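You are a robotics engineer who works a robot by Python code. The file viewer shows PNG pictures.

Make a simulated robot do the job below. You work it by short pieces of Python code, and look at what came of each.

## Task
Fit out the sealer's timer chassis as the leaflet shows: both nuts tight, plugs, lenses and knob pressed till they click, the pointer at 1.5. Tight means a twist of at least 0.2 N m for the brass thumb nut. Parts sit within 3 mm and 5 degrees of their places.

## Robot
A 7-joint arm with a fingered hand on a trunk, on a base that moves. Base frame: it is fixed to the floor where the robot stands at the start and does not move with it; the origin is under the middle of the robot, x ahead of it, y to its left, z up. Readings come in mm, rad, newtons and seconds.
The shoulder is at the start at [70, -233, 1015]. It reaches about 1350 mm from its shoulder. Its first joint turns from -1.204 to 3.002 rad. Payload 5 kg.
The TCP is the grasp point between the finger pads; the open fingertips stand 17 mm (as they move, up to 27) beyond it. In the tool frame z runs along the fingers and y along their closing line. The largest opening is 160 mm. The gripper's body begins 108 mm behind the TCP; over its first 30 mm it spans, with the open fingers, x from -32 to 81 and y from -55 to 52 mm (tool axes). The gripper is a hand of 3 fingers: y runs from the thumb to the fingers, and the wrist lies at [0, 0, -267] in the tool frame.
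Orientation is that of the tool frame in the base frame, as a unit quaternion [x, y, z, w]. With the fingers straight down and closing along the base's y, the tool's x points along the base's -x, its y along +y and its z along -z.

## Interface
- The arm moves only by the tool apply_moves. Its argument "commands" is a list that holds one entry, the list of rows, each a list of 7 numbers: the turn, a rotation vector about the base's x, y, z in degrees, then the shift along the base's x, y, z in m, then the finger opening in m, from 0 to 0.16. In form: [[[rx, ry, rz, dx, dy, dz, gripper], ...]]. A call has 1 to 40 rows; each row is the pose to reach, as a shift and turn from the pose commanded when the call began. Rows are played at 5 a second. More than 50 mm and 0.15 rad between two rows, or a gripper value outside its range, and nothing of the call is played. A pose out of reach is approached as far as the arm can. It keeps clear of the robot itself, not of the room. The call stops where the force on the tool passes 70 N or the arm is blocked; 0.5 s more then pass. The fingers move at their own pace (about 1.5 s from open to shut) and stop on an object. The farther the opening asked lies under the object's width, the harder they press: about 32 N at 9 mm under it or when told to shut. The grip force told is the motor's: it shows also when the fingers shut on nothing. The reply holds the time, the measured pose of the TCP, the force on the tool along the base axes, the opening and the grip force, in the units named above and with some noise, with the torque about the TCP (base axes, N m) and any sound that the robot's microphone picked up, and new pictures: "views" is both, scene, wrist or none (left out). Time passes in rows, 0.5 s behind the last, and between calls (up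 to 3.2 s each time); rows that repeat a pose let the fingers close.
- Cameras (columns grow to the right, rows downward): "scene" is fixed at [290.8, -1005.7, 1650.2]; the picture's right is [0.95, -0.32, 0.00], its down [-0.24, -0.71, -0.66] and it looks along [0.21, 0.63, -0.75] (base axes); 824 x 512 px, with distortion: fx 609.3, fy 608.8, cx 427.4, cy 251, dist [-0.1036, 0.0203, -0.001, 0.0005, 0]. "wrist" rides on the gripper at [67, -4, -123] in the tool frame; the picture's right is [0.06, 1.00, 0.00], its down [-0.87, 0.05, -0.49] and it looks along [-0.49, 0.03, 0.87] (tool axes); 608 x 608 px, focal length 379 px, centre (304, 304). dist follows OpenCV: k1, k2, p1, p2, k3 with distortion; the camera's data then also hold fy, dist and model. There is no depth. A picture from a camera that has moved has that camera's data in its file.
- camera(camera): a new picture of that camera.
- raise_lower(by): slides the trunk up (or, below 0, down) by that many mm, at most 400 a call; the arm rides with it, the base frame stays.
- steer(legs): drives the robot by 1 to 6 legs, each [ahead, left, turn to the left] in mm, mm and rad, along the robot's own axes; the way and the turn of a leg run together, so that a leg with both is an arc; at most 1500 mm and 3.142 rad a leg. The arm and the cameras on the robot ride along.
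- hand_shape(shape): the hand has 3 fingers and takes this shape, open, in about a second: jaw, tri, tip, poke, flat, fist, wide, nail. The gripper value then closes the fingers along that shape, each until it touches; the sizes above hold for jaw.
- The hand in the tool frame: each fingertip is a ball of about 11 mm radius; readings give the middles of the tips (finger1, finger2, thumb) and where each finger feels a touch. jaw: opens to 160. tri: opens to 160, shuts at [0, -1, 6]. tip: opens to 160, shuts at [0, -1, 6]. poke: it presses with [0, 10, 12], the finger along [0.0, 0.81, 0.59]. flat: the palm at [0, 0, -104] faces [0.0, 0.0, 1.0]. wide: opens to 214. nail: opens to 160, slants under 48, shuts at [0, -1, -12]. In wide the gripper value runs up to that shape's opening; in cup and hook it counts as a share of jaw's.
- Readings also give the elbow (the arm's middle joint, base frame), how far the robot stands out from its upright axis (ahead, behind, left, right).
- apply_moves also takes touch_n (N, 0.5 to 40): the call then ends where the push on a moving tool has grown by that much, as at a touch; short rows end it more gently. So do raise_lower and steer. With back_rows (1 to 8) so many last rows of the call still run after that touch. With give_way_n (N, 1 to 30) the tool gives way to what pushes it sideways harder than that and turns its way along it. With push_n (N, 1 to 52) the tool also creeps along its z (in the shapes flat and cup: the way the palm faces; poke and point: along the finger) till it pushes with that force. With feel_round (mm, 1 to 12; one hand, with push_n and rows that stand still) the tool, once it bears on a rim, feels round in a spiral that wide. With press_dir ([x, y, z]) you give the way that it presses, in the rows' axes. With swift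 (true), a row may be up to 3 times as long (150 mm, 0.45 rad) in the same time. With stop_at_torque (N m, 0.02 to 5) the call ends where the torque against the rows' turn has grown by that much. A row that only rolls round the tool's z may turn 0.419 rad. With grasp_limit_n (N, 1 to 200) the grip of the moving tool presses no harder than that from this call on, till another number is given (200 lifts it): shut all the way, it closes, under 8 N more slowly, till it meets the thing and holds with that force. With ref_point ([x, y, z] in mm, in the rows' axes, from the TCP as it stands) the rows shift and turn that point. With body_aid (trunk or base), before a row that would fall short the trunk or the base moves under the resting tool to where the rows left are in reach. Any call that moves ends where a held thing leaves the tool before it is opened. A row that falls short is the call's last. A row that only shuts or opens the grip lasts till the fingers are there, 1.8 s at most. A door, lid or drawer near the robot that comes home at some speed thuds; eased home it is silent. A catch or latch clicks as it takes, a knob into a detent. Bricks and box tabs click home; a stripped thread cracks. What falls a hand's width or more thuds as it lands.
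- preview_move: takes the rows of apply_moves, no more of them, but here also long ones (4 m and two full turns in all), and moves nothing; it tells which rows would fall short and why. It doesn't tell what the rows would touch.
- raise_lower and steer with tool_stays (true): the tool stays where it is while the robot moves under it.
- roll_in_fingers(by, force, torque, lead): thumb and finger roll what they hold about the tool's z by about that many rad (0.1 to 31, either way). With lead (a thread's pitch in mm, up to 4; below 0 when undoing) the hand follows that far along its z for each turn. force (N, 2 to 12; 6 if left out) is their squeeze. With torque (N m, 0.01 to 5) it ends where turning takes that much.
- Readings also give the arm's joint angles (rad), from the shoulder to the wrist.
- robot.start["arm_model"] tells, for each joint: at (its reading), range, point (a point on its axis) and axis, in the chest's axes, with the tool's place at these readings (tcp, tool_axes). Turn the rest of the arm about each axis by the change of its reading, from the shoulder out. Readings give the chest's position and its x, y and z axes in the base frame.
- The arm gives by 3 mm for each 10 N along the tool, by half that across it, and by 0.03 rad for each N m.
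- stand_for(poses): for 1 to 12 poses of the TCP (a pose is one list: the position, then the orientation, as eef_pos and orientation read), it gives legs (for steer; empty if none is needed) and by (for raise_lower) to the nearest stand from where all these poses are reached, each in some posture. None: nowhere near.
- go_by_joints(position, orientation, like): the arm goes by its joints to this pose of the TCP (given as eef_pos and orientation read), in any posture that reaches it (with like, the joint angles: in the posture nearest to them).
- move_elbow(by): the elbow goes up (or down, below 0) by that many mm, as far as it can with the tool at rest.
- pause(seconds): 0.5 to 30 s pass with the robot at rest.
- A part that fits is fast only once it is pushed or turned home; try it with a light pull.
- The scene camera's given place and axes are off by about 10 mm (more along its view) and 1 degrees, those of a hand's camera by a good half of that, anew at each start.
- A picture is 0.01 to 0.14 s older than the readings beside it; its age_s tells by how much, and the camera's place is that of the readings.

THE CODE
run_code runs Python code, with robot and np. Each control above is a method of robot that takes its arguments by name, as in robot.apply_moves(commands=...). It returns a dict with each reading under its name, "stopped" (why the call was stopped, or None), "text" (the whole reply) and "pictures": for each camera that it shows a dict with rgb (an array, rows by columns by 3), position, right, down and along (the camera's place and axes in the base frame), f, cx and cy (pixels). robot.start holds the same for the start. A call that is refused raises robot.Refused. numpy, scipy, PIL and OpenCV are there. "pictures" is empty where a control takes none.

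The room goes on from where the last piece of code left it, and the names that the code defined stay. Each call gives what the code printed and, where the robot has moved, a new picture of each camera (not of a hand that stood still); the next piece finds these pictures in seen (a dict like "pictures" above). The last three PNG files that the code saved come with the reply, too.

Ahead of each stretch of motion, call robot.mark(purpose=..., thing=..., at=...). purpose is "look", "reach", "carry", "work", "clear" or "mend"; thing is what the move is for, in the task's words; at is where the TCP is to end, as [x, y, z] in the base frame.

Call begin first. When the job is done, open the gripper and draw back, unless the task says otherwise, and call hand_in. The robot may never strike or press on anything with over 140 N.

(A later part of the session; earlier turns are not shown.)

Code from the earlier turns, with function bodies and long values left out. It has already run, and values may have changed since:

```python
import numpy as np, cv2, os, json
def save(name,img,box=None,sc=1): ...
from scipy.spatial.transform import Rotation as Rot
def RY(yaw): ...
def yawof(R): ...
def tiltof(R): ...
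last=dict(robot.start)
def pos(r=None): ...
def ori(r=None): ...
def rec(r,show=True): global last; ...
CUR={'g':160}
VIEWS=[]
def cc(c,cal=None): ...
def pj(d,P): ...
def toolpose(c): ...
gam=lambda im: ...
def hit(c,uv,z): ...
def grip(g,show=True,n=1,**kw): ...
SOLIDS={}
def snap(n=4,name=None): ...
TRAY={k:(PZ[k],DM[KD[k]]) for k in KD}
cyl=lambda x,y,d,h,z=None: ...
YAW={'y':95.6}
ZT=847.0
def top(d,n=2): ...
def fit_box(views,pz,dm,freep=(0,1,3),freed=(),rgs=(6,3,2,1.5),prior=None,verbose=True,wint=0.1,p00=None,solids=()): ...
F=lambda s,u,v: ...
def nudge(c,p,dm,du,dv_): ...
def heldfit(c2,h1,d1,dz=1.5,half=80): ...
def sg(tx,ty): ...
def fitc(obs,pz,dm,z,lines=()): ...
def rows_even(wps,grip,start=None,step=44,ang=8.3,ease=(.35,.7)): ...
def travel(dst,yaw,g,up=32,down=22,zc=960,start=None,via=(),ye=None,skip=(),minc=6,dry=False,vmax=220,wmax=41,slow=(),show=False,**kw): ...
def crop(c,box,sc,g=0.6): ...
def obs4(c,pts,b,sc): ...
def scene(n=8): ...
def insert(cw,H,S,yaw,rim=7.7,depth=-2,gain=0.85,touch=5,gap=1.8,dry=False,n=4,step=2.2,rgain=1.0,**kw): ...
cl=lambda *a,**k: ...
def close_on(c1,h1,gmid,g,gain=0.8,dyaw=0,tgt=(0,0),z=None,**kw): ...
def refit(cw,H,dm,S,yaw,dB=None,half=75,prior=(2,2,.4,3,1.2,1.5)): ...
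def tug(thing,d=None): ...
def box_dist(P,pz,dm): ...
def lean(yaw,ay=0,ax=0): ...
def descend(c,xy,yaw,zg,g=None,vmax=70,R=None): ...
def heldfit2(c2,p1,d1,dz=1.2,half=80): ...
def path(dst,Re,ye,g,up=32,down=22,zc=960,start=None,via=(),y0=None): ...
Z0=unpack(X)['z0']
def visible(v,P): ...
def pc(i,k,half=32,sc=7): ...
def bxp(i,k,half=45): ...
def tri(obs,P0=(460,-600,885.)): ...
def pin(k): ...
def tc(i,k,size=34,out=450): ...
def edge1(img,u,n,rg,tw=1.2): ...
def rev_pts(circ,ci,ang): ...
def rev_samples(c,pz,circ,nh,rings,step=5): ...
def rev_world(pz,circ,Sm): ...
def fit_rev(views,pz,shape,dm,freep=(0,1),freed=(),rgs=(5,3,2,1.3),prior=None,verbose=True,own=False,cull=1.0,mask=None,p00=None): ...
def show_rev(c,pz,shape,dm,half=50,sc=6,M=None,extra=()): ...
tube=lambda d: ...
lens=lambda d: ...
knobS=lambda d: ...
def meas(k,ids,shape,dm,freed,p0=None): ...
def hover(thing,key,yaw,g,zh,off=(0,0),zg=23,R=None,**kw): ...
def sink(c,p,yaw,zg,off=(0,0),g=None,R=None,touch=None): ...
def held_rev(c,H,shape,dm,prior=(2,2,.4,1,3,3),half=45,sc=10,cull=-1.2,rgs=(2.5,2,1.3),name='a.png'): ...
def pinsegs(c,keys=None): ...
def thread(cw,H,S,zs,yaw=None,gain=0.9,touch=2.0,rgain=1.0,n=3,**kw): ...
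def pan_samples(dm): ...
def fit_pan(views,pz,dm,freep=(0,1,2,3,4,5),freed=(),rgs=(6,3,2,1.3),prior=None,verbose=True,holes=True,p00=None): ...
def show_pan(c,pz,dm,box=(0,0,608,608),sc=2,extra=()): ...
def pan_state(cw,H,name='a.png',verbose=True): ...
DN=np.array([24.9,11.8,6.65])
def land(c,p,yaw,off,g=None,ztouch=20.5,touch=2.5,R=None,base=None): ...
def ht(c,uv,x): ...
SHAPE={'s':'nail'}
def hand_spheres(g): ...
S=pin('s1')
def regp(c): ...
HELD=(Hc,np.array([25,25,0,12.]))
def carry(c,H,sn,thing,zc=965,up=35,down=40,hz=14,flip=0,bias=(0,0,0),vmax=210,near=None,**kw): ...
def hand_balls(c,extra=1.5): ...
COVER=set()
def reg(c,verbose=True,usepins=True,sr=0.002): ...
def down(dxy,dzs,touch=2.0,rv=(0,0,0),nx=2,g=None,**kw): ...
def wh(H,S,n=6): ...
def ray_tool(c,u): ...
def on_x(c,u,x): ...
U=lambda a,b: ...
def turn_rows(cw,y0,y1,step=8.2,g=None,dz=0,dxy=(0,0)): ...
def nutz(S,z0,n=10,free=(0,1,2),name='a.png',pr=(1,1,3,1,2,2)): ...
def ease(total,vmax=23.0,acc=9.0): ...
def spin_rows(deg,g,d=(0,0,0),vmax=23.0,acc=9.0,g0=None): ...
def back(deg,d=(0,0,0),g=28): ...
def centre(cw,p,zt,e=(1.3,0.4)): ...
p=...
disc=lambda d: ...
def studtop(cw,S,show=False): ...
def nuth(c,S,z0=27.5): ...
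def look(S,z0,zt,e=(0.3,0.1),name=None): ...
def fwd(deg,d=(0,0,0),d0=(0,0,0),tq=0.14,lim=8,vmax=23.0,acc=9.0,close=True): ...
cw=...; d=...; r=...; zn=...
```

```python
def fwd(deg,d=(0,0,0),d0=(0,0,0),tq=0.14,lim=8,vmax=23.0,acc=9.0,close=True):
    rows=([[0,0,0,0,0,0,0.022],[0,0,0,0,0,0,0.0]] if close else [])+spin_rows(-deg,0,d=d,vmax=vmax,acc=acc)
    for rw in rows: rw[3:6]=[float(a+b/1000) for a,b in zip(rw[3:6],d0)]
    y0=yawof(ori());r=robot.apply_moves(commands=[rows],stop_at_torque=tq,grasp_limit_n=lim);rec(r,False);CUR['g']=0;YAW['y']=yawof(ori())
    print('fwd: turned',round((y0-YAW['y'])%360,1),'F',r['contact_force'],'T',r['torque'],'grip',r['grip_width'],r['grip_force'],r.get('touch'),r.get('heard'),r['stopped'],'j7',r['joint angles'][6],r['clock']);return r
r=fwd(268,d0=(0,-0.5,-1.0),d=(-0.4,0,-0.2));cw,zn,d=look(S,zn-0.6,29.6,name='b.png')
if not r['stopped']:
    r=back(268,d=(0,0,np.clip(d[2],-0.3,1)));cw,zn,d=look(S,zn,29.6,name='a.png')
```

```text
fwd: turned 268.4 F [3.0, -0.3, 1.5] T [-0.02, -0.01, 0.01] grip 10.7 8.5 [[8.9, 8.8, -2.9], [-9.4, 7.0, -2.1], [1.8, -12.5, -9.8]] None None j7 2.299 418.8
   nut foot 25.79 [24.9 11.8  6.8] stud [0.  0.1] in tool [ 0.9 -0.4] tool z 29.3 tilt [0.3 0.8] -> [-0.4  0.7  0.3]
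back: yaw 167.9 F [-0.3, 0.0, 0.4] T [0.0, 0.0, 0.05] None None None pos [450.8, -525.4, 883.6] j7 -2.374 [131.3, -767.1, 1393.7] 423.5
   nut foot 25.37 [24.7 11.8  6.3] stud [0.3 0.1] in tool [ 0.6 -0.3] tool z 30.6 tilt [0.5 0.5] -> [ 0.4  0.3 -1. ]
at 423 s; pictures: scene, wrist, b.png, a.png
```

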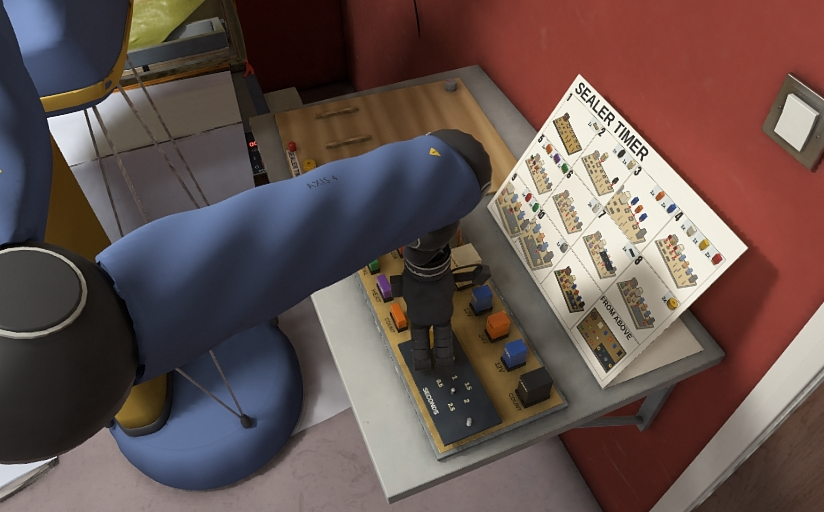

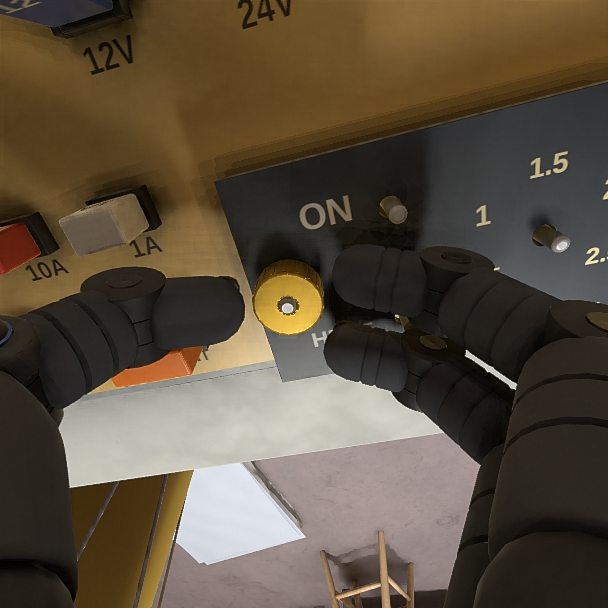

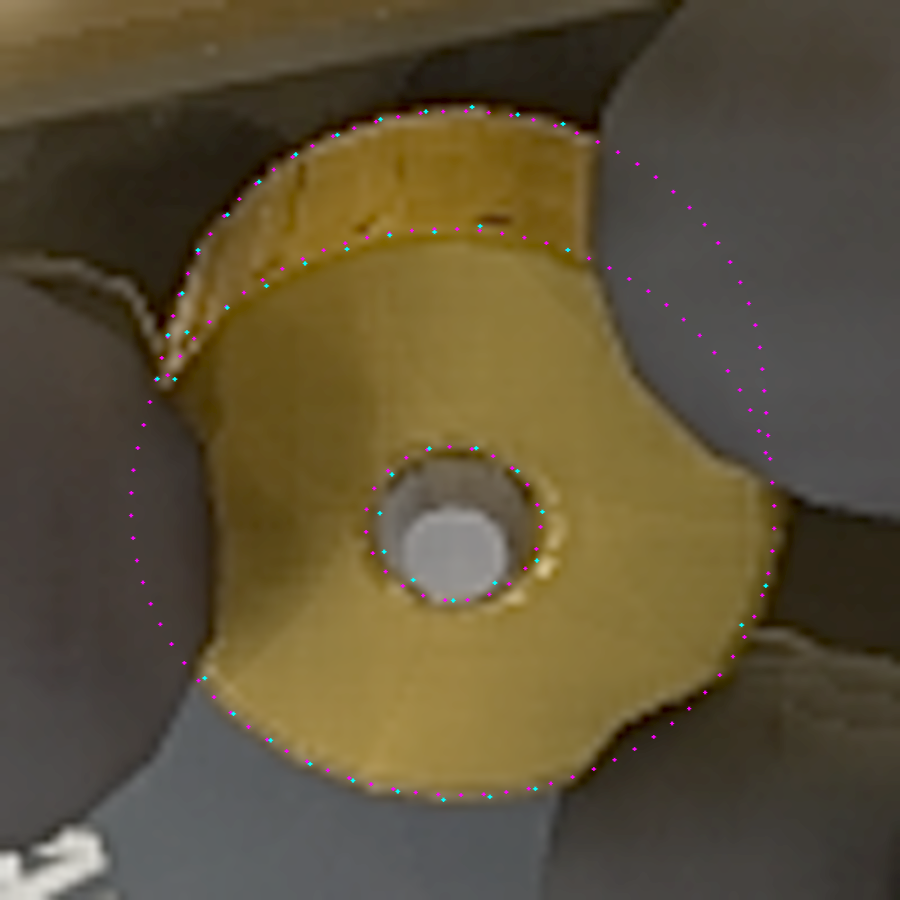

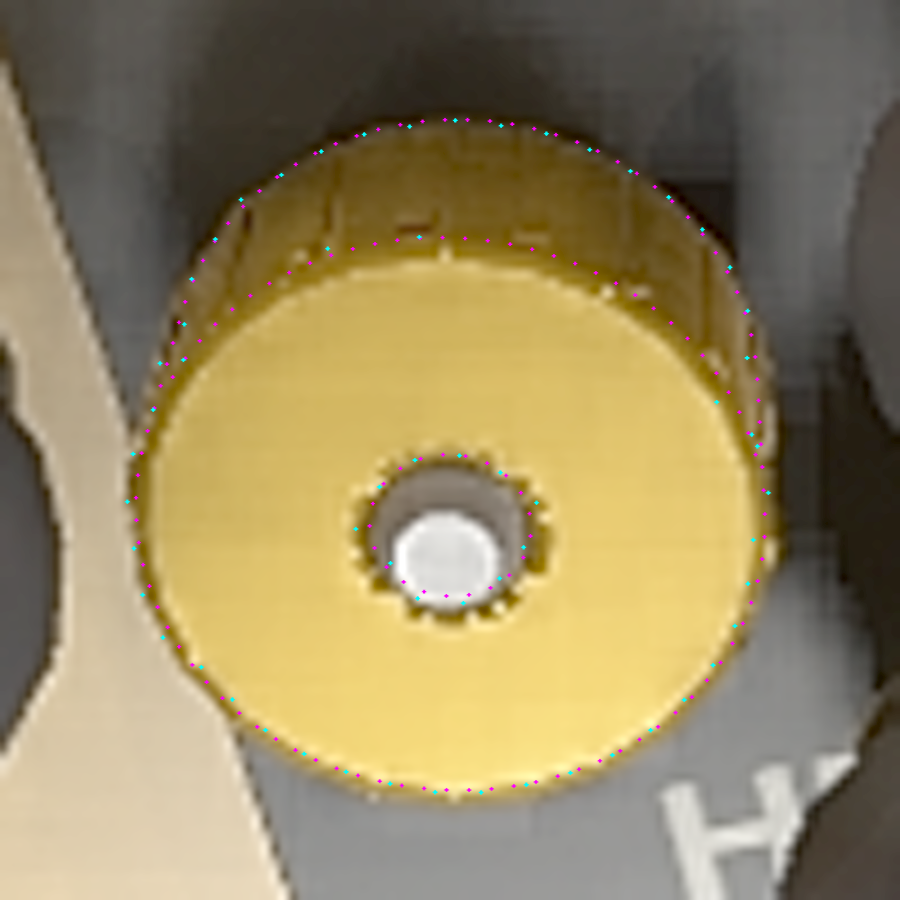

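```python
r=fwd(268,d0=(0,0.2,-0.7),d=(-0.5,0,-0.2));cw,zn,d=look(S,zn-0.5,29.6,name='b.png')
if not r['stopped']:
    r=back(268,d=(0,0,np.clip(d[2],-0.3,1)));cw,zn,d=look(S,zn,29.6,name='a.png')
```

```text
fwd: turned 268.5 F [0.7, -0.2, 3.1] T [-0.01, -0.03, 0.03] grip 11.8 7.5 [[8.3, 8.3, -4.5], [-8.8, 8.3, -2.6], [1.1, -10.8, -9.2]] None None j7 2.292 428.5
   nut foot 24.93 [25.2 11.8  6.8] stud [0.2 0. ] in tool [0.6 0.3] tool z 28.9 tilt [0.3 1.2] -> [0.3 0.3 0.7]
back: yaw 167.7 F [-0.4, 0.3, 0.2] T [0.01, -0.02, 0.01] None None None pos [450.7, -526.4, 883.1] j7 -2.377 [129.1, -766.4, 1391.0] 433.0
   nut foot 25.49 [23.6 11.8  7. ] stud [ 0.3 -0.1] in tool [ 0.9 -1.3] tool z 29.6 tilt [-0.   0.9] -> [0.9 1.2 0. ]
at 433 s; pictures: scene, wrist, b.png, a.png
```

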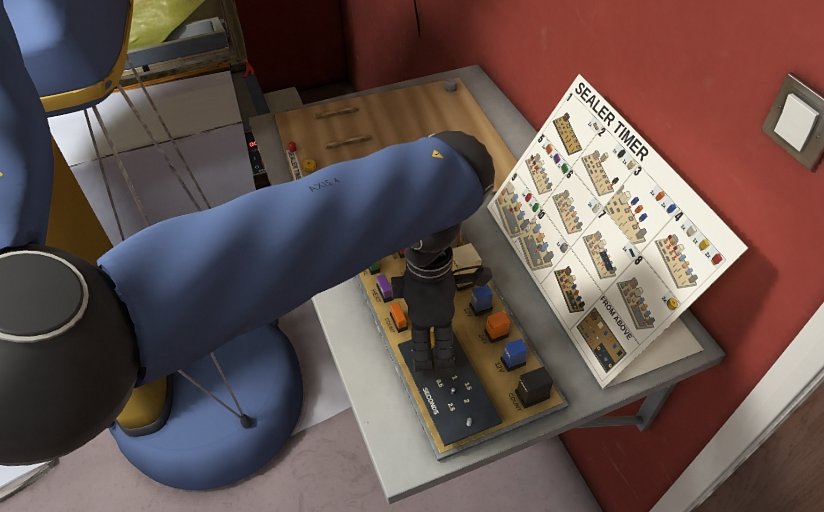

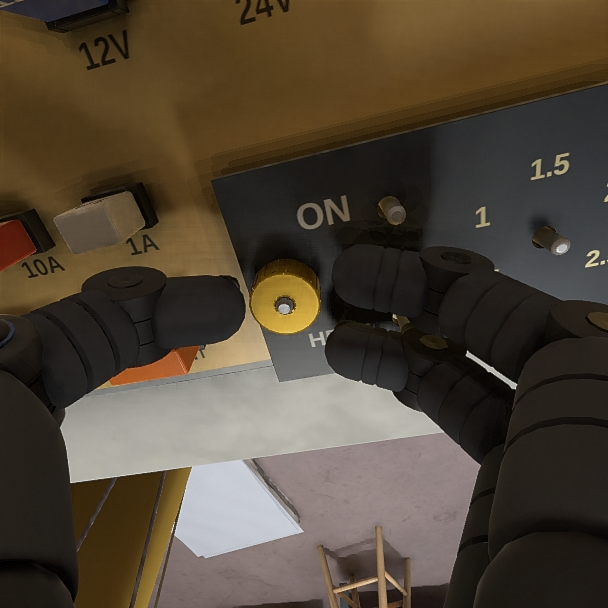

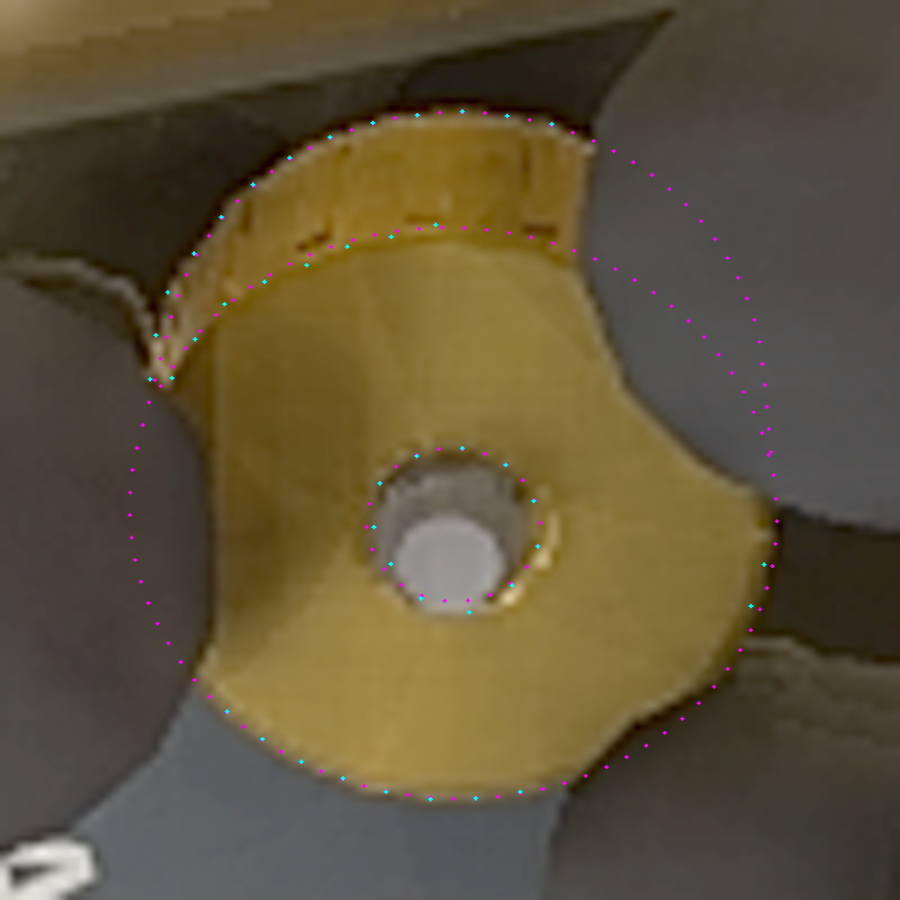

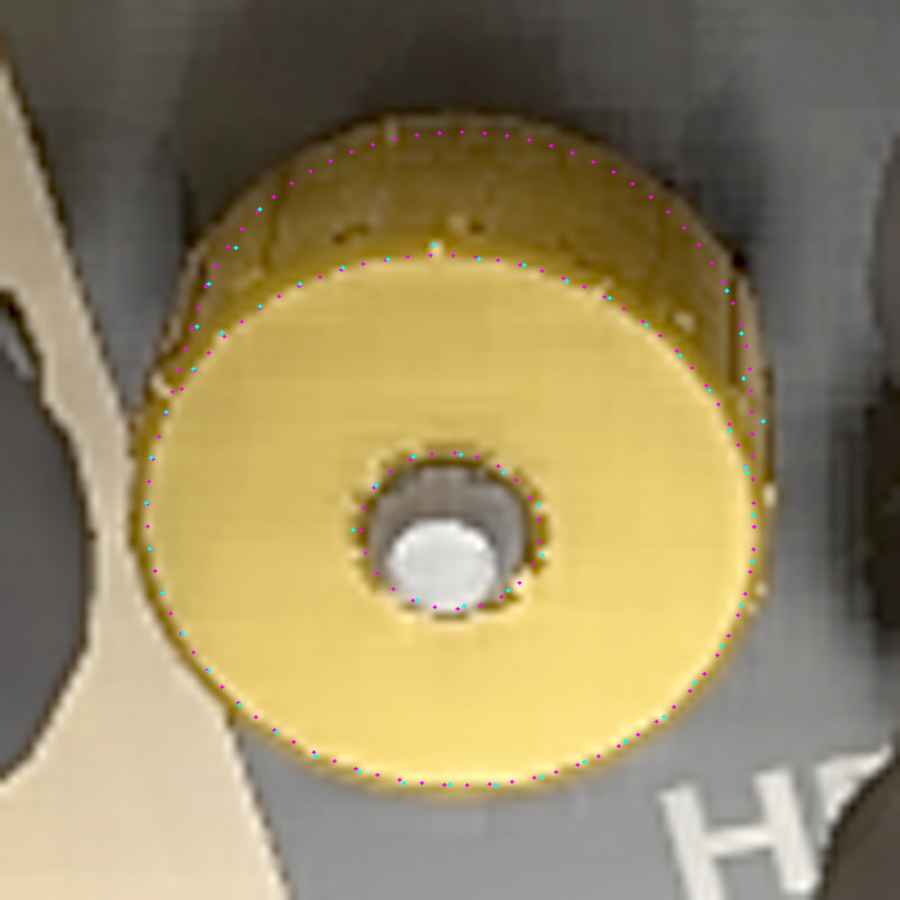

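```python
print(last['clock'],pos(),yawof(ori()),last['grip_width'])
def level(cw,gain=1.0):
    tR=toolpose(cw)[1];return Rot.from_rotvec((RY(yawof(tR))*tR.inv()).as_rotvec()*gain)
def fwd(deg,d=(0,0,0),d0=(0,0,0),tq=0.14,lim=8,vmax=23.0,acc=9.0,close=True,L=None,**kw):
    L=Rot.identity() if L is None else L;ax=-(L*ori()).apply([0,0,1]);A=ease(-deg,vmax,acc);d=np.array(d,float);d0=np.array(d0,float)
    mk=lambda a,g:[float(x) for x in [*(Rot.from_rotvec(ax*a,degrees=True)*L).as_rotvec(degrees=True),*((d0+d*a/-deg)/1000),g]]
    rows=([mk(0,0.022),mk(0,0)] if close else [])+[mk(a,0) for a in A]
    y0=yawof(ori());r=robot.apply_moves(commands=[rows],stop_at_torque=tq,grasp_limit_n=lim,**kw);rec(r,False);CUR['g']=0;YAW['y']=yawof(ori())
    print('fwd: turned',round((y0-YAW['y']+5)%360-5,1),'yaw',round(YAW['y'],1),'F',r['contact_force'],'T',r['torque'],'grip',r['grip_width'],r['grip_force'],r.get('touch'),r.get('heard'),r['stopped'],'j7',r['joint angles'][6],r['clock']);return r
r=fwd(268,d0=(0.3,0.6,-0.2),d=(-0.4,0,-0.1),L=level(cw,0.9),vmax=16,acc=8,tq=0.12);cw,zn,d=look(S,24.4,29.6,name='b.png')
```

```text
433.0 [ 450.7 -526.4  883.1] 167.71200847165875 27.3
fwd: turned 268.0 yaw -100.3 F [1.0, 4.6, 2.6] T [0.0, 0.0, 0.1] grip 10.9 7.1 [[9.0, 2.7, -4.7], [-8.9, 10.8, -2.2], [-2.0, -12.6, -8.5]] None None j7 2.311 438.4
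   nut foot 24.52 [24.9 11.8  6.2] stud [ 0.2 -0. ] in tool [-2.9  0.5] tool z 29.5 tilt [0.  0.5] -> [-0.1 -3.2  0.1]
at 438 s; pictures: scene, wrist, b.png
```

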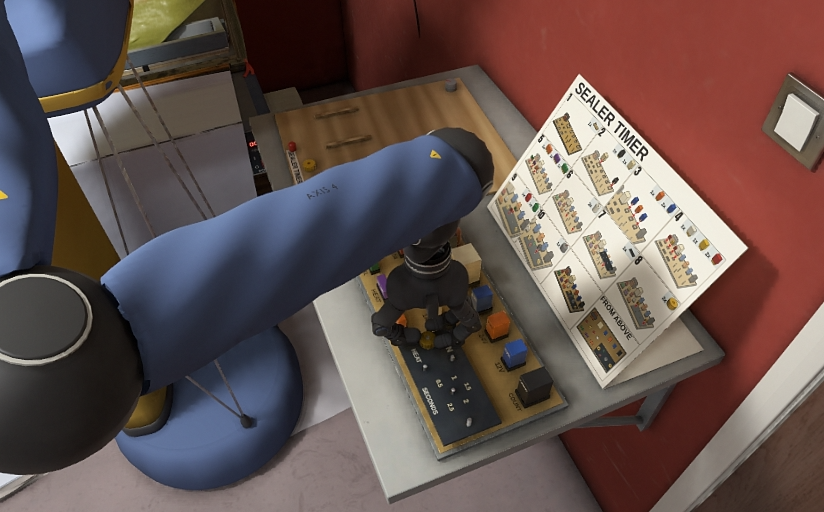

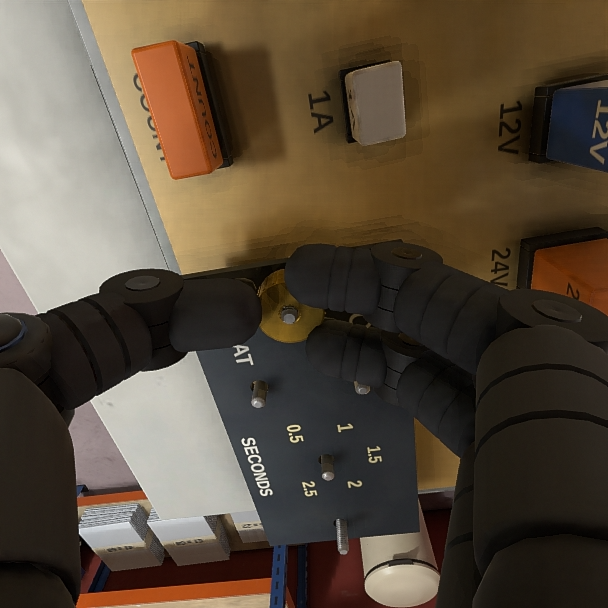

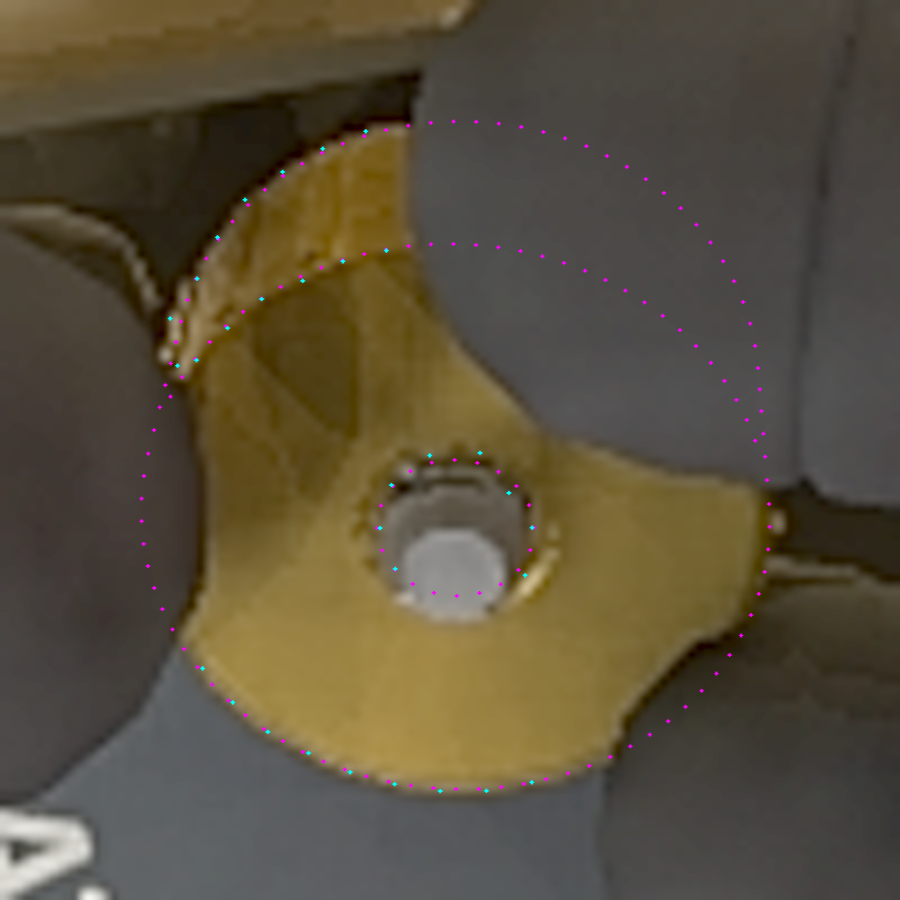

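```python
rows=[[0,0,0,0,0,0,0.026]]
for s,sz in ((0.25,0.1),(0.65,0.4),(0.9,0.8),(1,1)): rows.append([0,0,46*s,0,-0.0012*s,-0.0042*sz,0.026])
r=robot.apply_moves(commands=[rows],stop_at_torque=0.2);rec(r,False);CUR['g']=26;YAW['y']=yawof(ori())
print(r['contact_force'],r['torque'],r.get('touch'),r['stopped'],YAW)
cw,zn,d=look(S,24.4,24.8,name='b.png')
```

```text
[0.8, 0.6, 2.0] [-0.01, -0.05, 0.01] [None, [-20.1, 18.3, -0.9], None] None {'y': np.float64(-54.00130940688814)}
   nut foot 24.75 [25.1 11.8  6.9] stud [0.4 0.1] in tool [1.1 0.8] tool z 24.7 tilt [-0.7  0.5] -> [0.1 1.1 0.1]
at 441 s; pictures: scene, wrist, b.png
```

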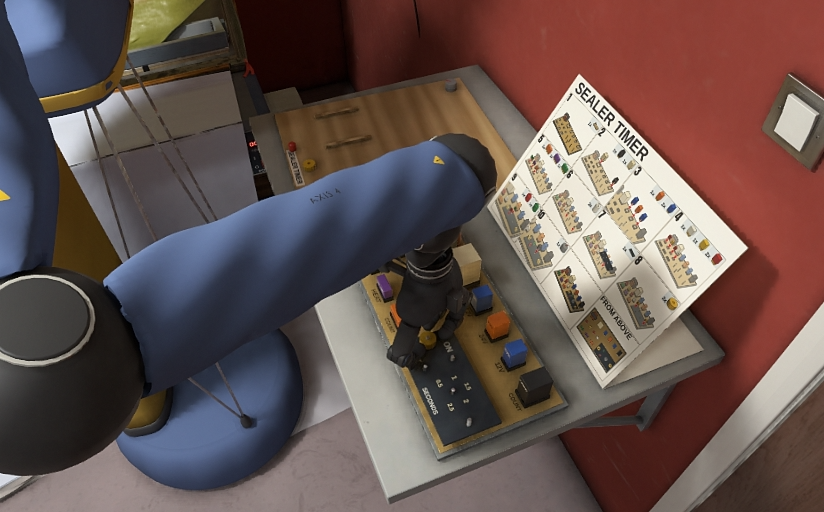

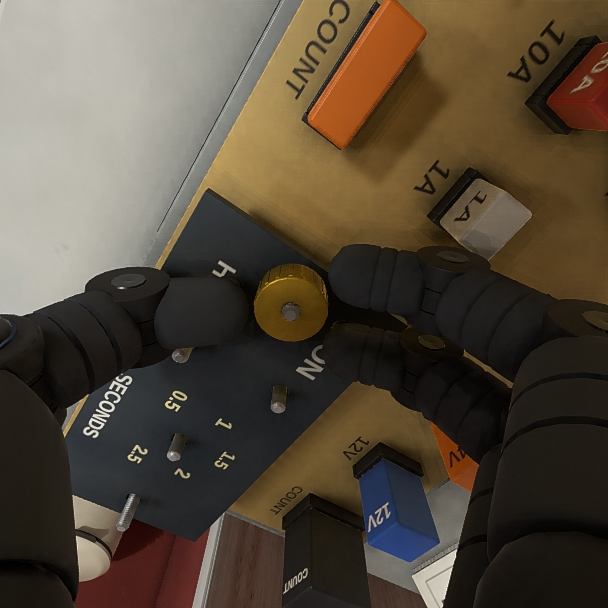

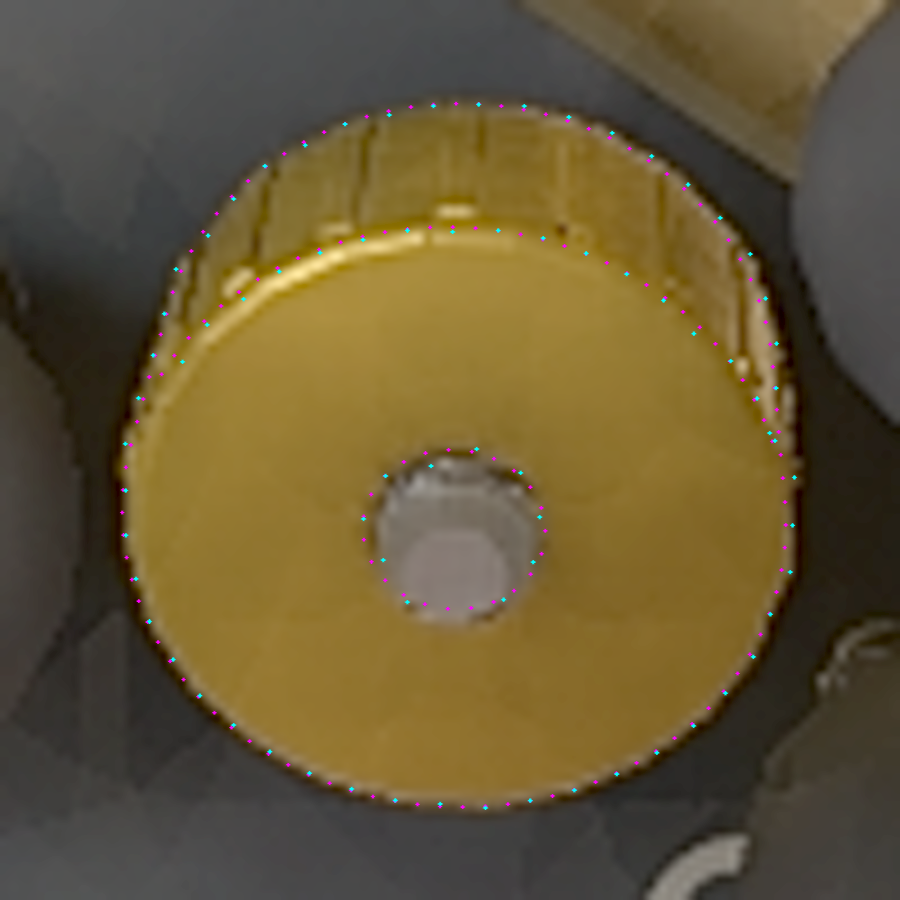

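```python
robot.mark(purpose='work',thing='tighten the first brass thumb nut',at=[float(v) for v in pos()])
r=fwd(46,d0=(0.1,0.5,1.0),L=level(cw,0.8),vmax=2.5,acc=2.5,tq=0.27,lim=22)
print(r['text']);cw,zn,d=look(S,24.4,24.8,name='b.png')
```

```text
fwd: turned 45.8 yaw -99.8 F [-3.4, 6.0, 1.5] T [-0.09, -0.05, 0.22] grip 12.5 22.5 [[9.2, 5.1, -5.3], [-9.0, 11.3, -3.5], [-2.4, -10.5, -8.9]] None None j7 2.3 446.3
clock: 446.3
eef_pos: [449.8, -523.0, 879.0]
orientation: [0.765, 0.644, -0.003, 0.002]
contact_force: [-3.4, 6.0, 1.5]
torque: [-0.09, -0.05, 0.22]
grip_width: 12.5
grip_force: 22.5
shape: nail
fingertips: [[15.5, 13.1, -12.8], [-15.1, 18.3, -11.5], [0.2, -19.2, -14.6]]
touch: [[9.2, 5.1, -5.3], [-9.0, 11.3, -3.5], [-2.4, -10.5, -8.9]]
joint angles: [0.803, 1.278, -1.232, 1.984, -1.279, -0.356, 2.3]
elbow: [126.6, -764.0, 1366.1]
joints allow a turn about the tool's z of: [0.698, -5.236]
trunk travel left (down, up): [-886.0, 54.0]
robot x, y, heading: [-49.8, 8.2, -0.058]
stands out: [623.0, 280.0, 280.0, 858.0]
chest position: [-49.0, 1.3, 1495.0]
chest axes: [[0.9983, -0.0583, -0.0024], [0.0583, 0.9983, 0.0052], [0.0021, -0.0054, 1.0]]
stops so far: 1
   nut foot 24.51 [25.1 11.8  6.8] stud [0.4 0.1] in tool [-1.8  0.9] tool z 26.4 tilt [ 0.  -0.1] -> [ 0.5 -2.2 -1.6]
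at 446 s; pictures: scene, wrist, b.png
```

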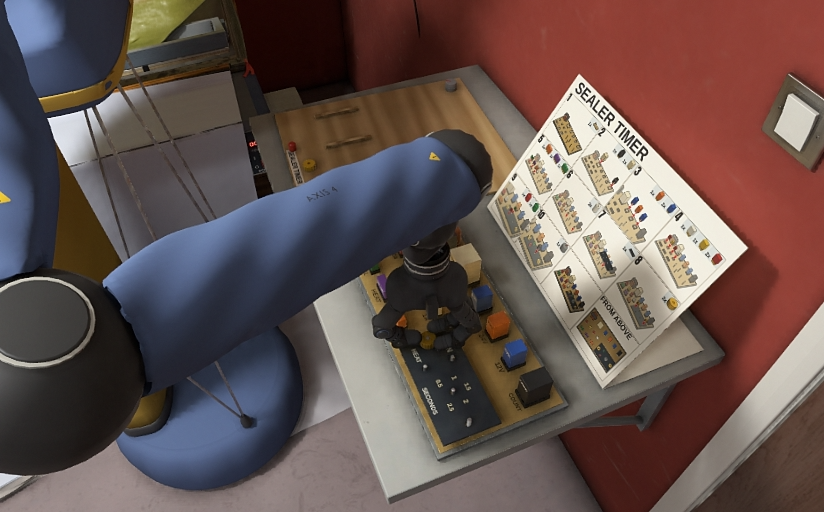

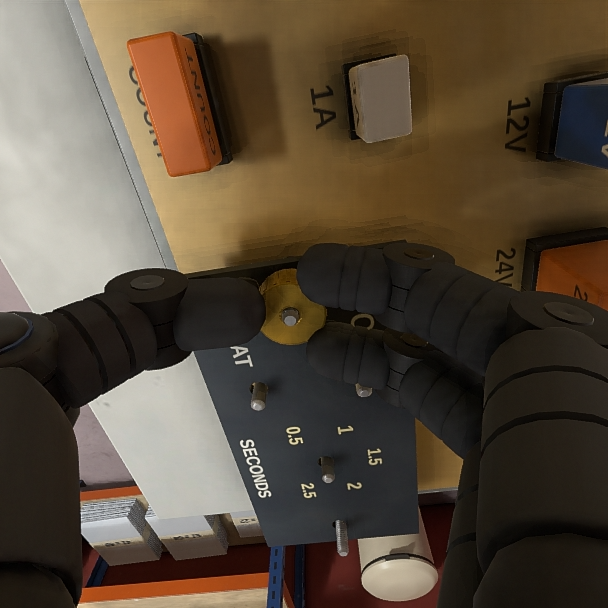

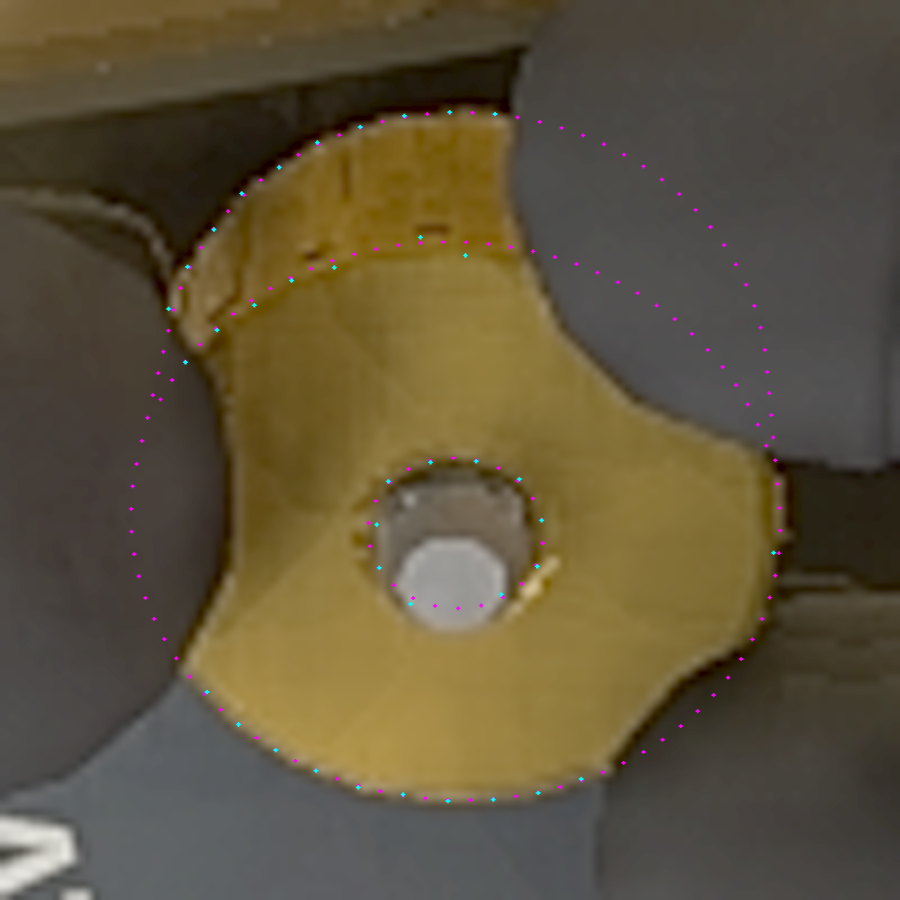

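```python
rr=robot.camera(camera='wrist');print([k for k in rr.keys()]);print(rr['text'][:300])
rows=[[0,0,0,0,0,0,0.0]]*2+[[0,0,-1.5*i,0,0,0,0.0] for i in range(1,7)]+[[0,0,-9,0,0,0,0.0]]*2
r=robot.apply_moves(commands=[rows],stop_at_torque=0.13,grasp_limit_n=36);rec(r,False);YAW['y']=yawof(ori());print(r['text'],YAW)
cw,zn,d=look(S,24.4,24.8,name='b.png')
```

```text
['stopped', 'text', 'taken', 'pictures']
taken
clock: 449.2
eef_pos: [449.8, -522.5, 879.4]
orientation: [0.812, 0.584, -0.001, 0.001]
contact_force: [-3.0, 5.5, 1.2]
mean force: [-2.96, 5.18, 1.88]
torque: [-0.05, -0.01, 0.31]
grip_width: 10.3
grip_force: 32.2
shape: nail
fingertips: [[15.3, 12.5, -11.6], [-14.6, 17.9, -11.0], [-0.4, -18.1, -13.4]]
touch: [[8.7, 5.5, -5.7], [-9.7, 11.0, -2.4], [1.0, -10.2, -9.4]]
joint angles: [0.794, 1.278, -1.22, 1.984, -1.279, -0.354, 2.456]
elbow: [123.8, -763.5, 1366.8]
joints allow a turn about the tool's z of: [0.524, -5.411]
trunk travel left (down, up): [-886.0, 54.0]
robot x, y, heading: [-49.8, 8.1, -0.058]
stands out: [623.0, 280.0, 280.0, 858.0]
chest position: [-49.1, 1.2, 1495.1]
chest axes: [[0.9983, -0.0584, -0.0024], [0.0584, 0.9983, 0.0053], [0.0021, -0.0054, 1.0]]
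stops so far: 1 {'y': np.float64(-108.55173038466218)}
   nut foot 24.44 [25.  11.8  6.9] stud [0.4 0. ] in tool [-2.1  1.3] tool z 26.7 tilt [0.2 0.1] -> [ 0.4 -2.6 -1.9]
at 449 s; pictures: scene, wrist, b.png
```

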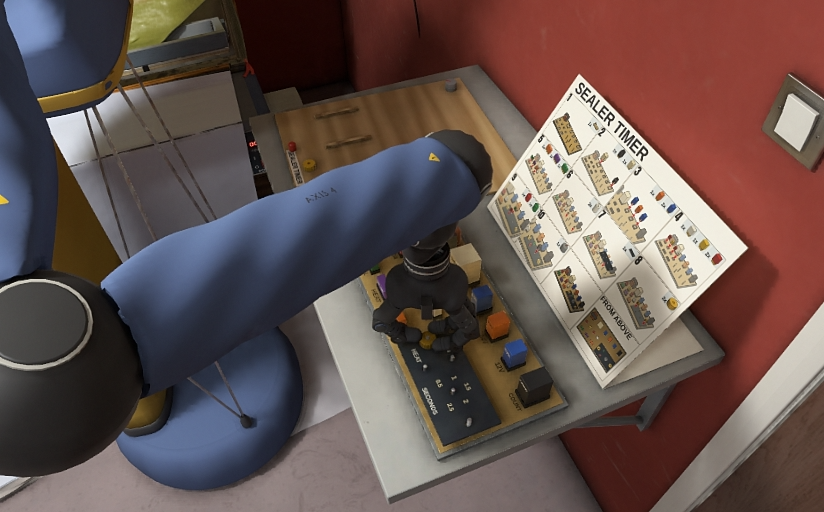

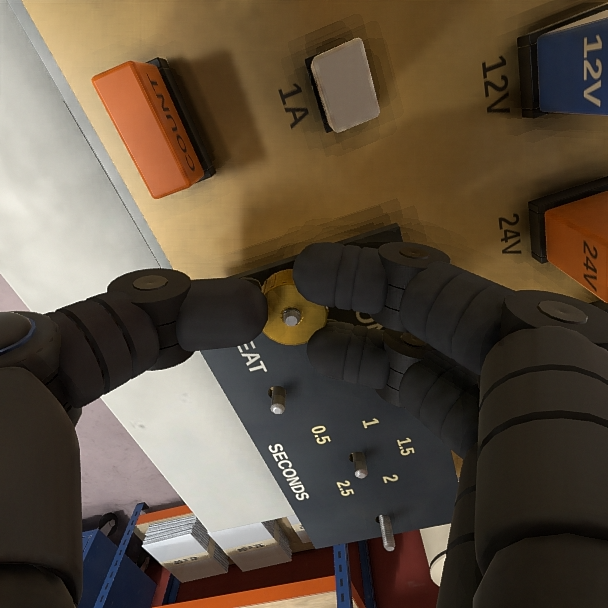

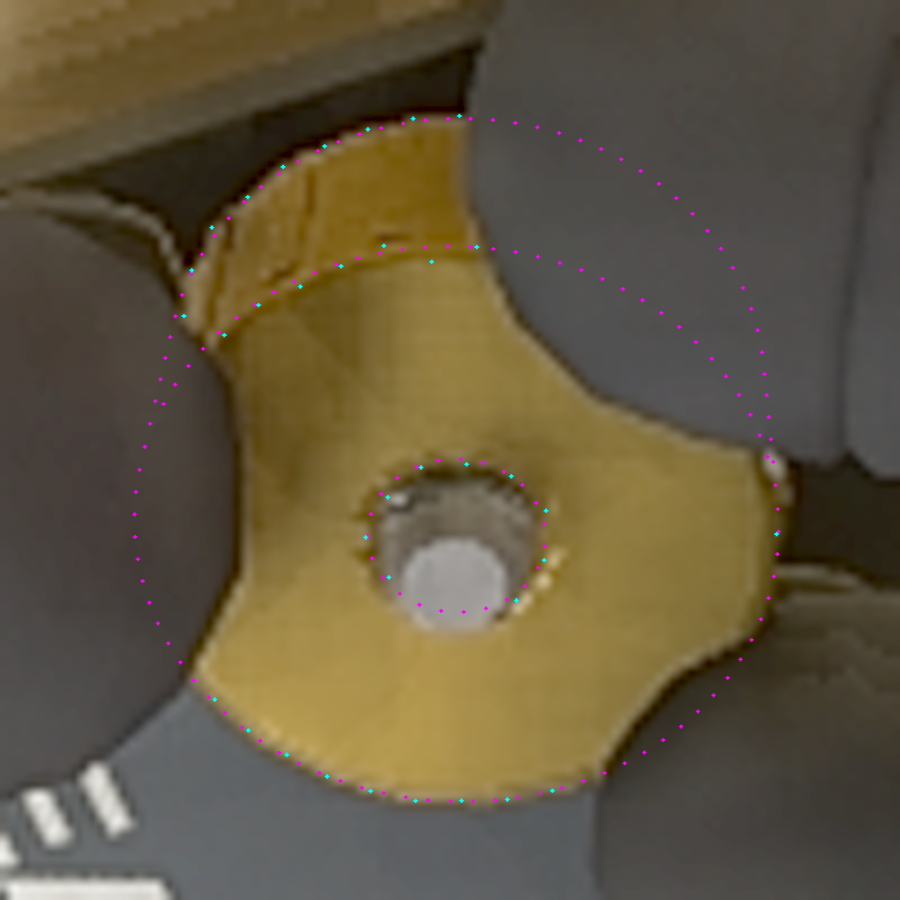

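```python
print(TRAY,COVER,HELD,SHAPE)
s=scene()
for k in TRAY: print(k,pj(s,TRAY[k][0][:3]+[0,0,8]))
im=gam(cv2.resize(s['rgb'][120:220,260:400],None,fx=9,fy=9,interpolation=cv2.INTER_CUBIC));im=np.ascontiguousarray(im)
for k in TRAY:
    for z in (0,12):
        u=(pj(s,TRAY[k][0][:3]+[0,0,z])[0]-[260,120]+.5)*9;cv2.circle(im,tuple(u.astype(int).tolist()),4,(0,255,255),-1)
save('a.png',im)
```

```text
{'knob': (array([735.1 , 143.85, 847.  ,   0.  ,   0.  ,   0.  ]), array([26.312, 26.312,  0.   , 19.   ])), 'nut2': (array([366. , -40. , 847.5,   0. ,   0. ,   0. ]), array([22.08, 22.08,  0.  , 13.  ])), 'lg': (array([ 407.59 , -123.713,  847.   ,    0.   ,    0.   ,    0.   ]), array([14.26, 14.26,  0.  , 19.  ])), 'lr': (array([343. ,  22. , 847.5,   0. ,   0. ,   0. ]), array([13.8, 13.8,  0. , 19. ]))} set() ((array([ 1.332,  0.842, -1.602]), Rotation.from_matrix(array([[ 0.865, -0.502, -0.004],
                            [-0.502, -0.864,  0.044],
                            [-0.025, -0.036, -0.999]]))), array([25., 25.,  0., 12.])) {'s': 'nail'}
knob [[452.311  82.703]]
nut2 [[310.912 166.409]]
lg [[340.592 188.636]]
lr [[294.064 150.29 ]]
at 449 s; pictures: a.png
```

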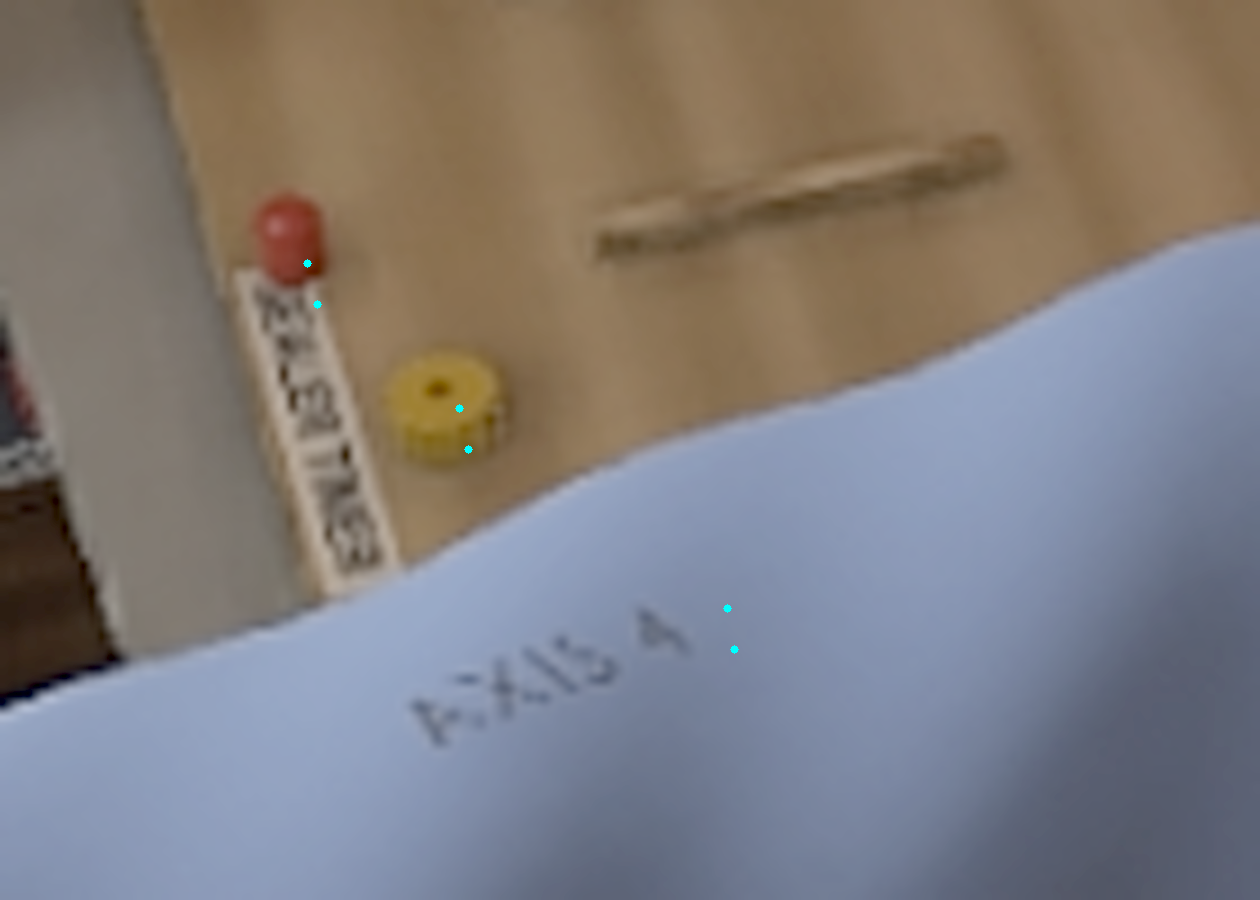

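```python
U=lambda a,b:(260+(a+.5)/9-.5,120+(b+.5)/9-.5)
print('nut',hit(s,U(438,388),ZT+12),'lens',hit(s,U(287,222),ZT+16),'dowel',hit(s,U(595,238),ZT+6),hit(s,U(1005,155),ZT+6))
# earlier wrist views that show the nut
for c_ in VIEWS:
    u=pj(cc(c_),np.array([364,-36,ZT+10.]))[0];d_=cc(c_);dist=(np.array([364,-36,ZT+10.])-d_['position'])@d_['along']
    if 15<u[0]<590 and 15<u[1]<590 and 0<dist<300: print(c_['name'],u.round(0),round(dist),c_['tp'])
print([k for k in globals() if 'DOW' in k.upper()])
```

```text
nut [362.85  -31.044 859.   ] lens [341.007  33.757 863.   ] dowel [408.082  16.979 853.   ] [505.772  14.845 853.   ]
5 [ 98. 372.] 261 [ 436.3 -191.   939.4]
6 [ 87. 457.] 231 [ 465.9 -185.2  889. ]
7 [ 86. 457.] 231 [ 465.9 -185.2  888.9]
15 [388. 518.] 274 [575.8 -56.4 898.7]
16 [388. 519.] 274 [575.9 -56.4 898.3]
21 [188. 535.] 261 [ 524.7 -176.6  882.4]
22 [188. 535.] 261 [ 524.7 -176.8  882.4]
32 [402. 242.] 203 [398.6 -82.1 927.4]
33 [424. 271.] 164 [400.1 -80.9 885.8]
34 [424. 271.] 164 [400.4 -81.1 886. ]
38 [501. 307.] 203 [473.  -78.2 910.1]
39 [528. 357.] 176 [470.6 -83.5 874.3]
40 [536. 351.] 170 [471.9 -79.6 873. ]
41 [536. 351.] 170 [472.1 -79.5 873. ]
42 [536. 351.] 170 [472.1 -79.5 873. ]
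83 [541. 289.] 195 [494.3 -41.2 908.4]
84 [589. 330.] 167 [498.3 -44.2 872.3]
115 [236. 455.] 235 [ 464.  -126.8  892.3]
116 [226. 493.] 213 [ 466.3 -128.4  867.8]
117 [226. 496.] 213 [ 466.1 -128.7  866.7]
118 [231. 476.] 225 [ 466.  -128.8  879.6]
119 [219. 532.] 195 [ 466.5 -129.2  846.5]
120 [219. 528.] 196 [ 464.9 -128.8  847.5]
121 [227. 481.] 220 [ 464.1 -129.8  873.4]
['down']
at 449 s; pictures: none, as the robot has not moved
```

```python
c_=VIEWS[32];ims=[]
for i in (32,33,38):
    c_=VIEWS[i];im=np.ascontiguousarray(gam(c_['rgb']))
    for P in ([364,-36,ZT+12],[341,28,ZT+16],[408,12,ZT+6],[505,10,ZT+6]):
        u=pj(cc(c_),np.array(P,float))[0];cv2.circle(im,tuple(np.clip(u,-50,700).astype(int).tolist()),3,(0,255,255),-1)
    ims.append(im)
save('a.png',np.hstack(ims))
```

```text
at 449 s; pictures: a.png
```

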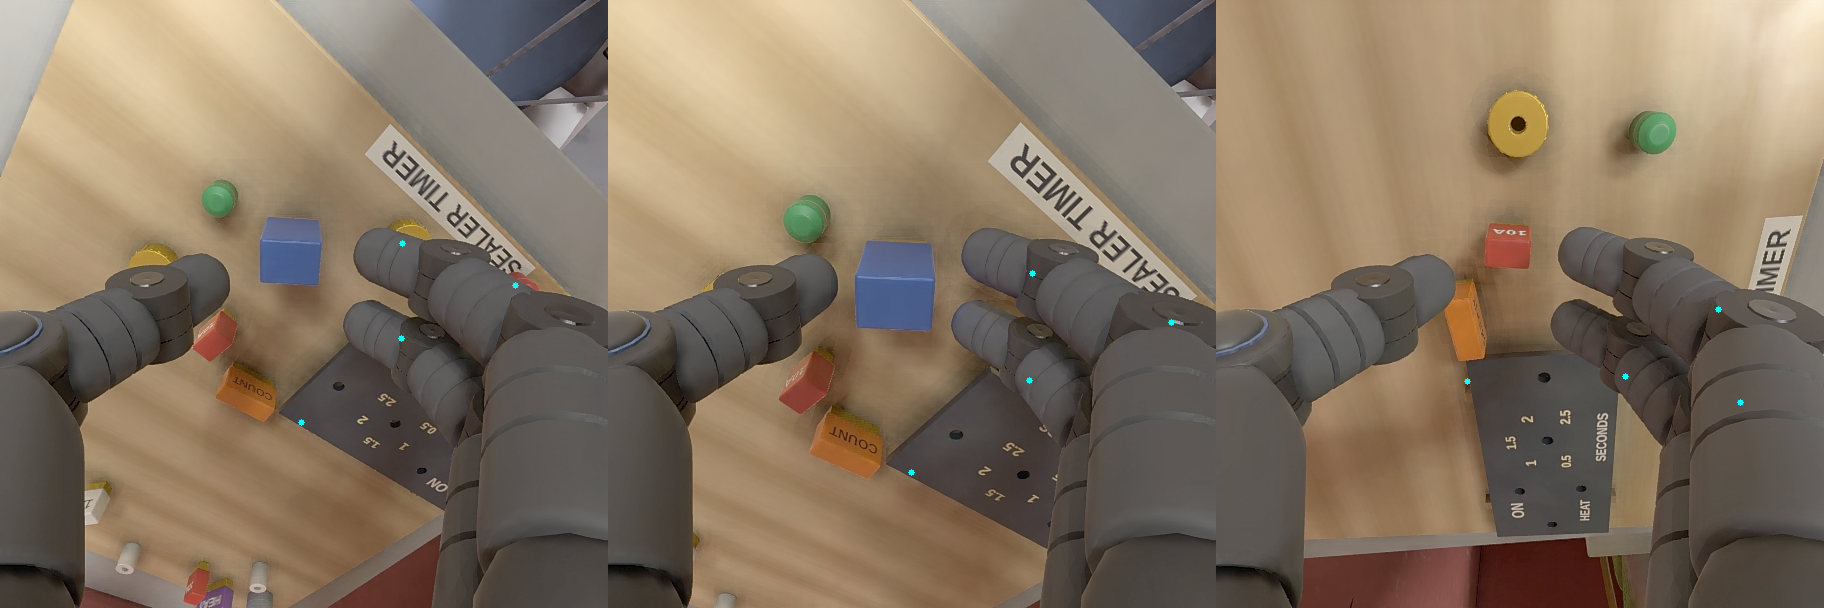

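```python
HELD=None;COVER.add('s1');S1=S.copy();SOLIDS['on_nut1']=cyl(S[0],S[1],25,12,Z0+24.4)
TRAY['nut2']=cyl(361,-36,25,12);TRAY['lr']=cyl(339,28,15.4,18.2);TRAY['dowel']=(np.array([456,11,ZT,0,0,0.]),np.array([100,10,0,10.]))
robot.mark(purpose='clear',thing='first brass thumb nut',at=[float(v) for v in pos()+[0,0,30]])
r=grip(24,show=False,grasp_limit_n=8);print(r['contact_force'],r['torque'],r.get('touch'),r.get('heard'))
YAW['y']=yawof(ori())
c=hover('second brass thumb nut','nut2',100,36,24,off=(0,2.8),zg=0,up=36,down=30,zc=945,skip=('c_on_nut1','c_panel','c_sp1','p_s1','p_lg','p_lr','t_nut2','p_kn'),minc=0)
p,_=fit_rev([c],TRAY['nut2'][0],tube,DN,freep=(0,1),rgs=(8,5,3,2,1.3))
save('a.png',show_rev(c,p,tube,DN,50,9,fit_rev.MS[0]))
```

```text
[-0.2, -1.1, 0.1] [0.03, -0.02, 0.0] None None
33 rows [('c_PC', 28.0), ('t_dowel', 32.9), ('c_V24', 33.9)] every row is in reach
[364.146 -37.48  871.37 ] [1.396, 0.314, -2.096, 2.218, -1.187, -0.473, 0.061]
pose [359.93 -35.9  847.     0.     0.     0.  ] dims  n 24 med 0.27 sd [0.06 0.08]
at 458 s; pictures: scene, wrist, a.png
```

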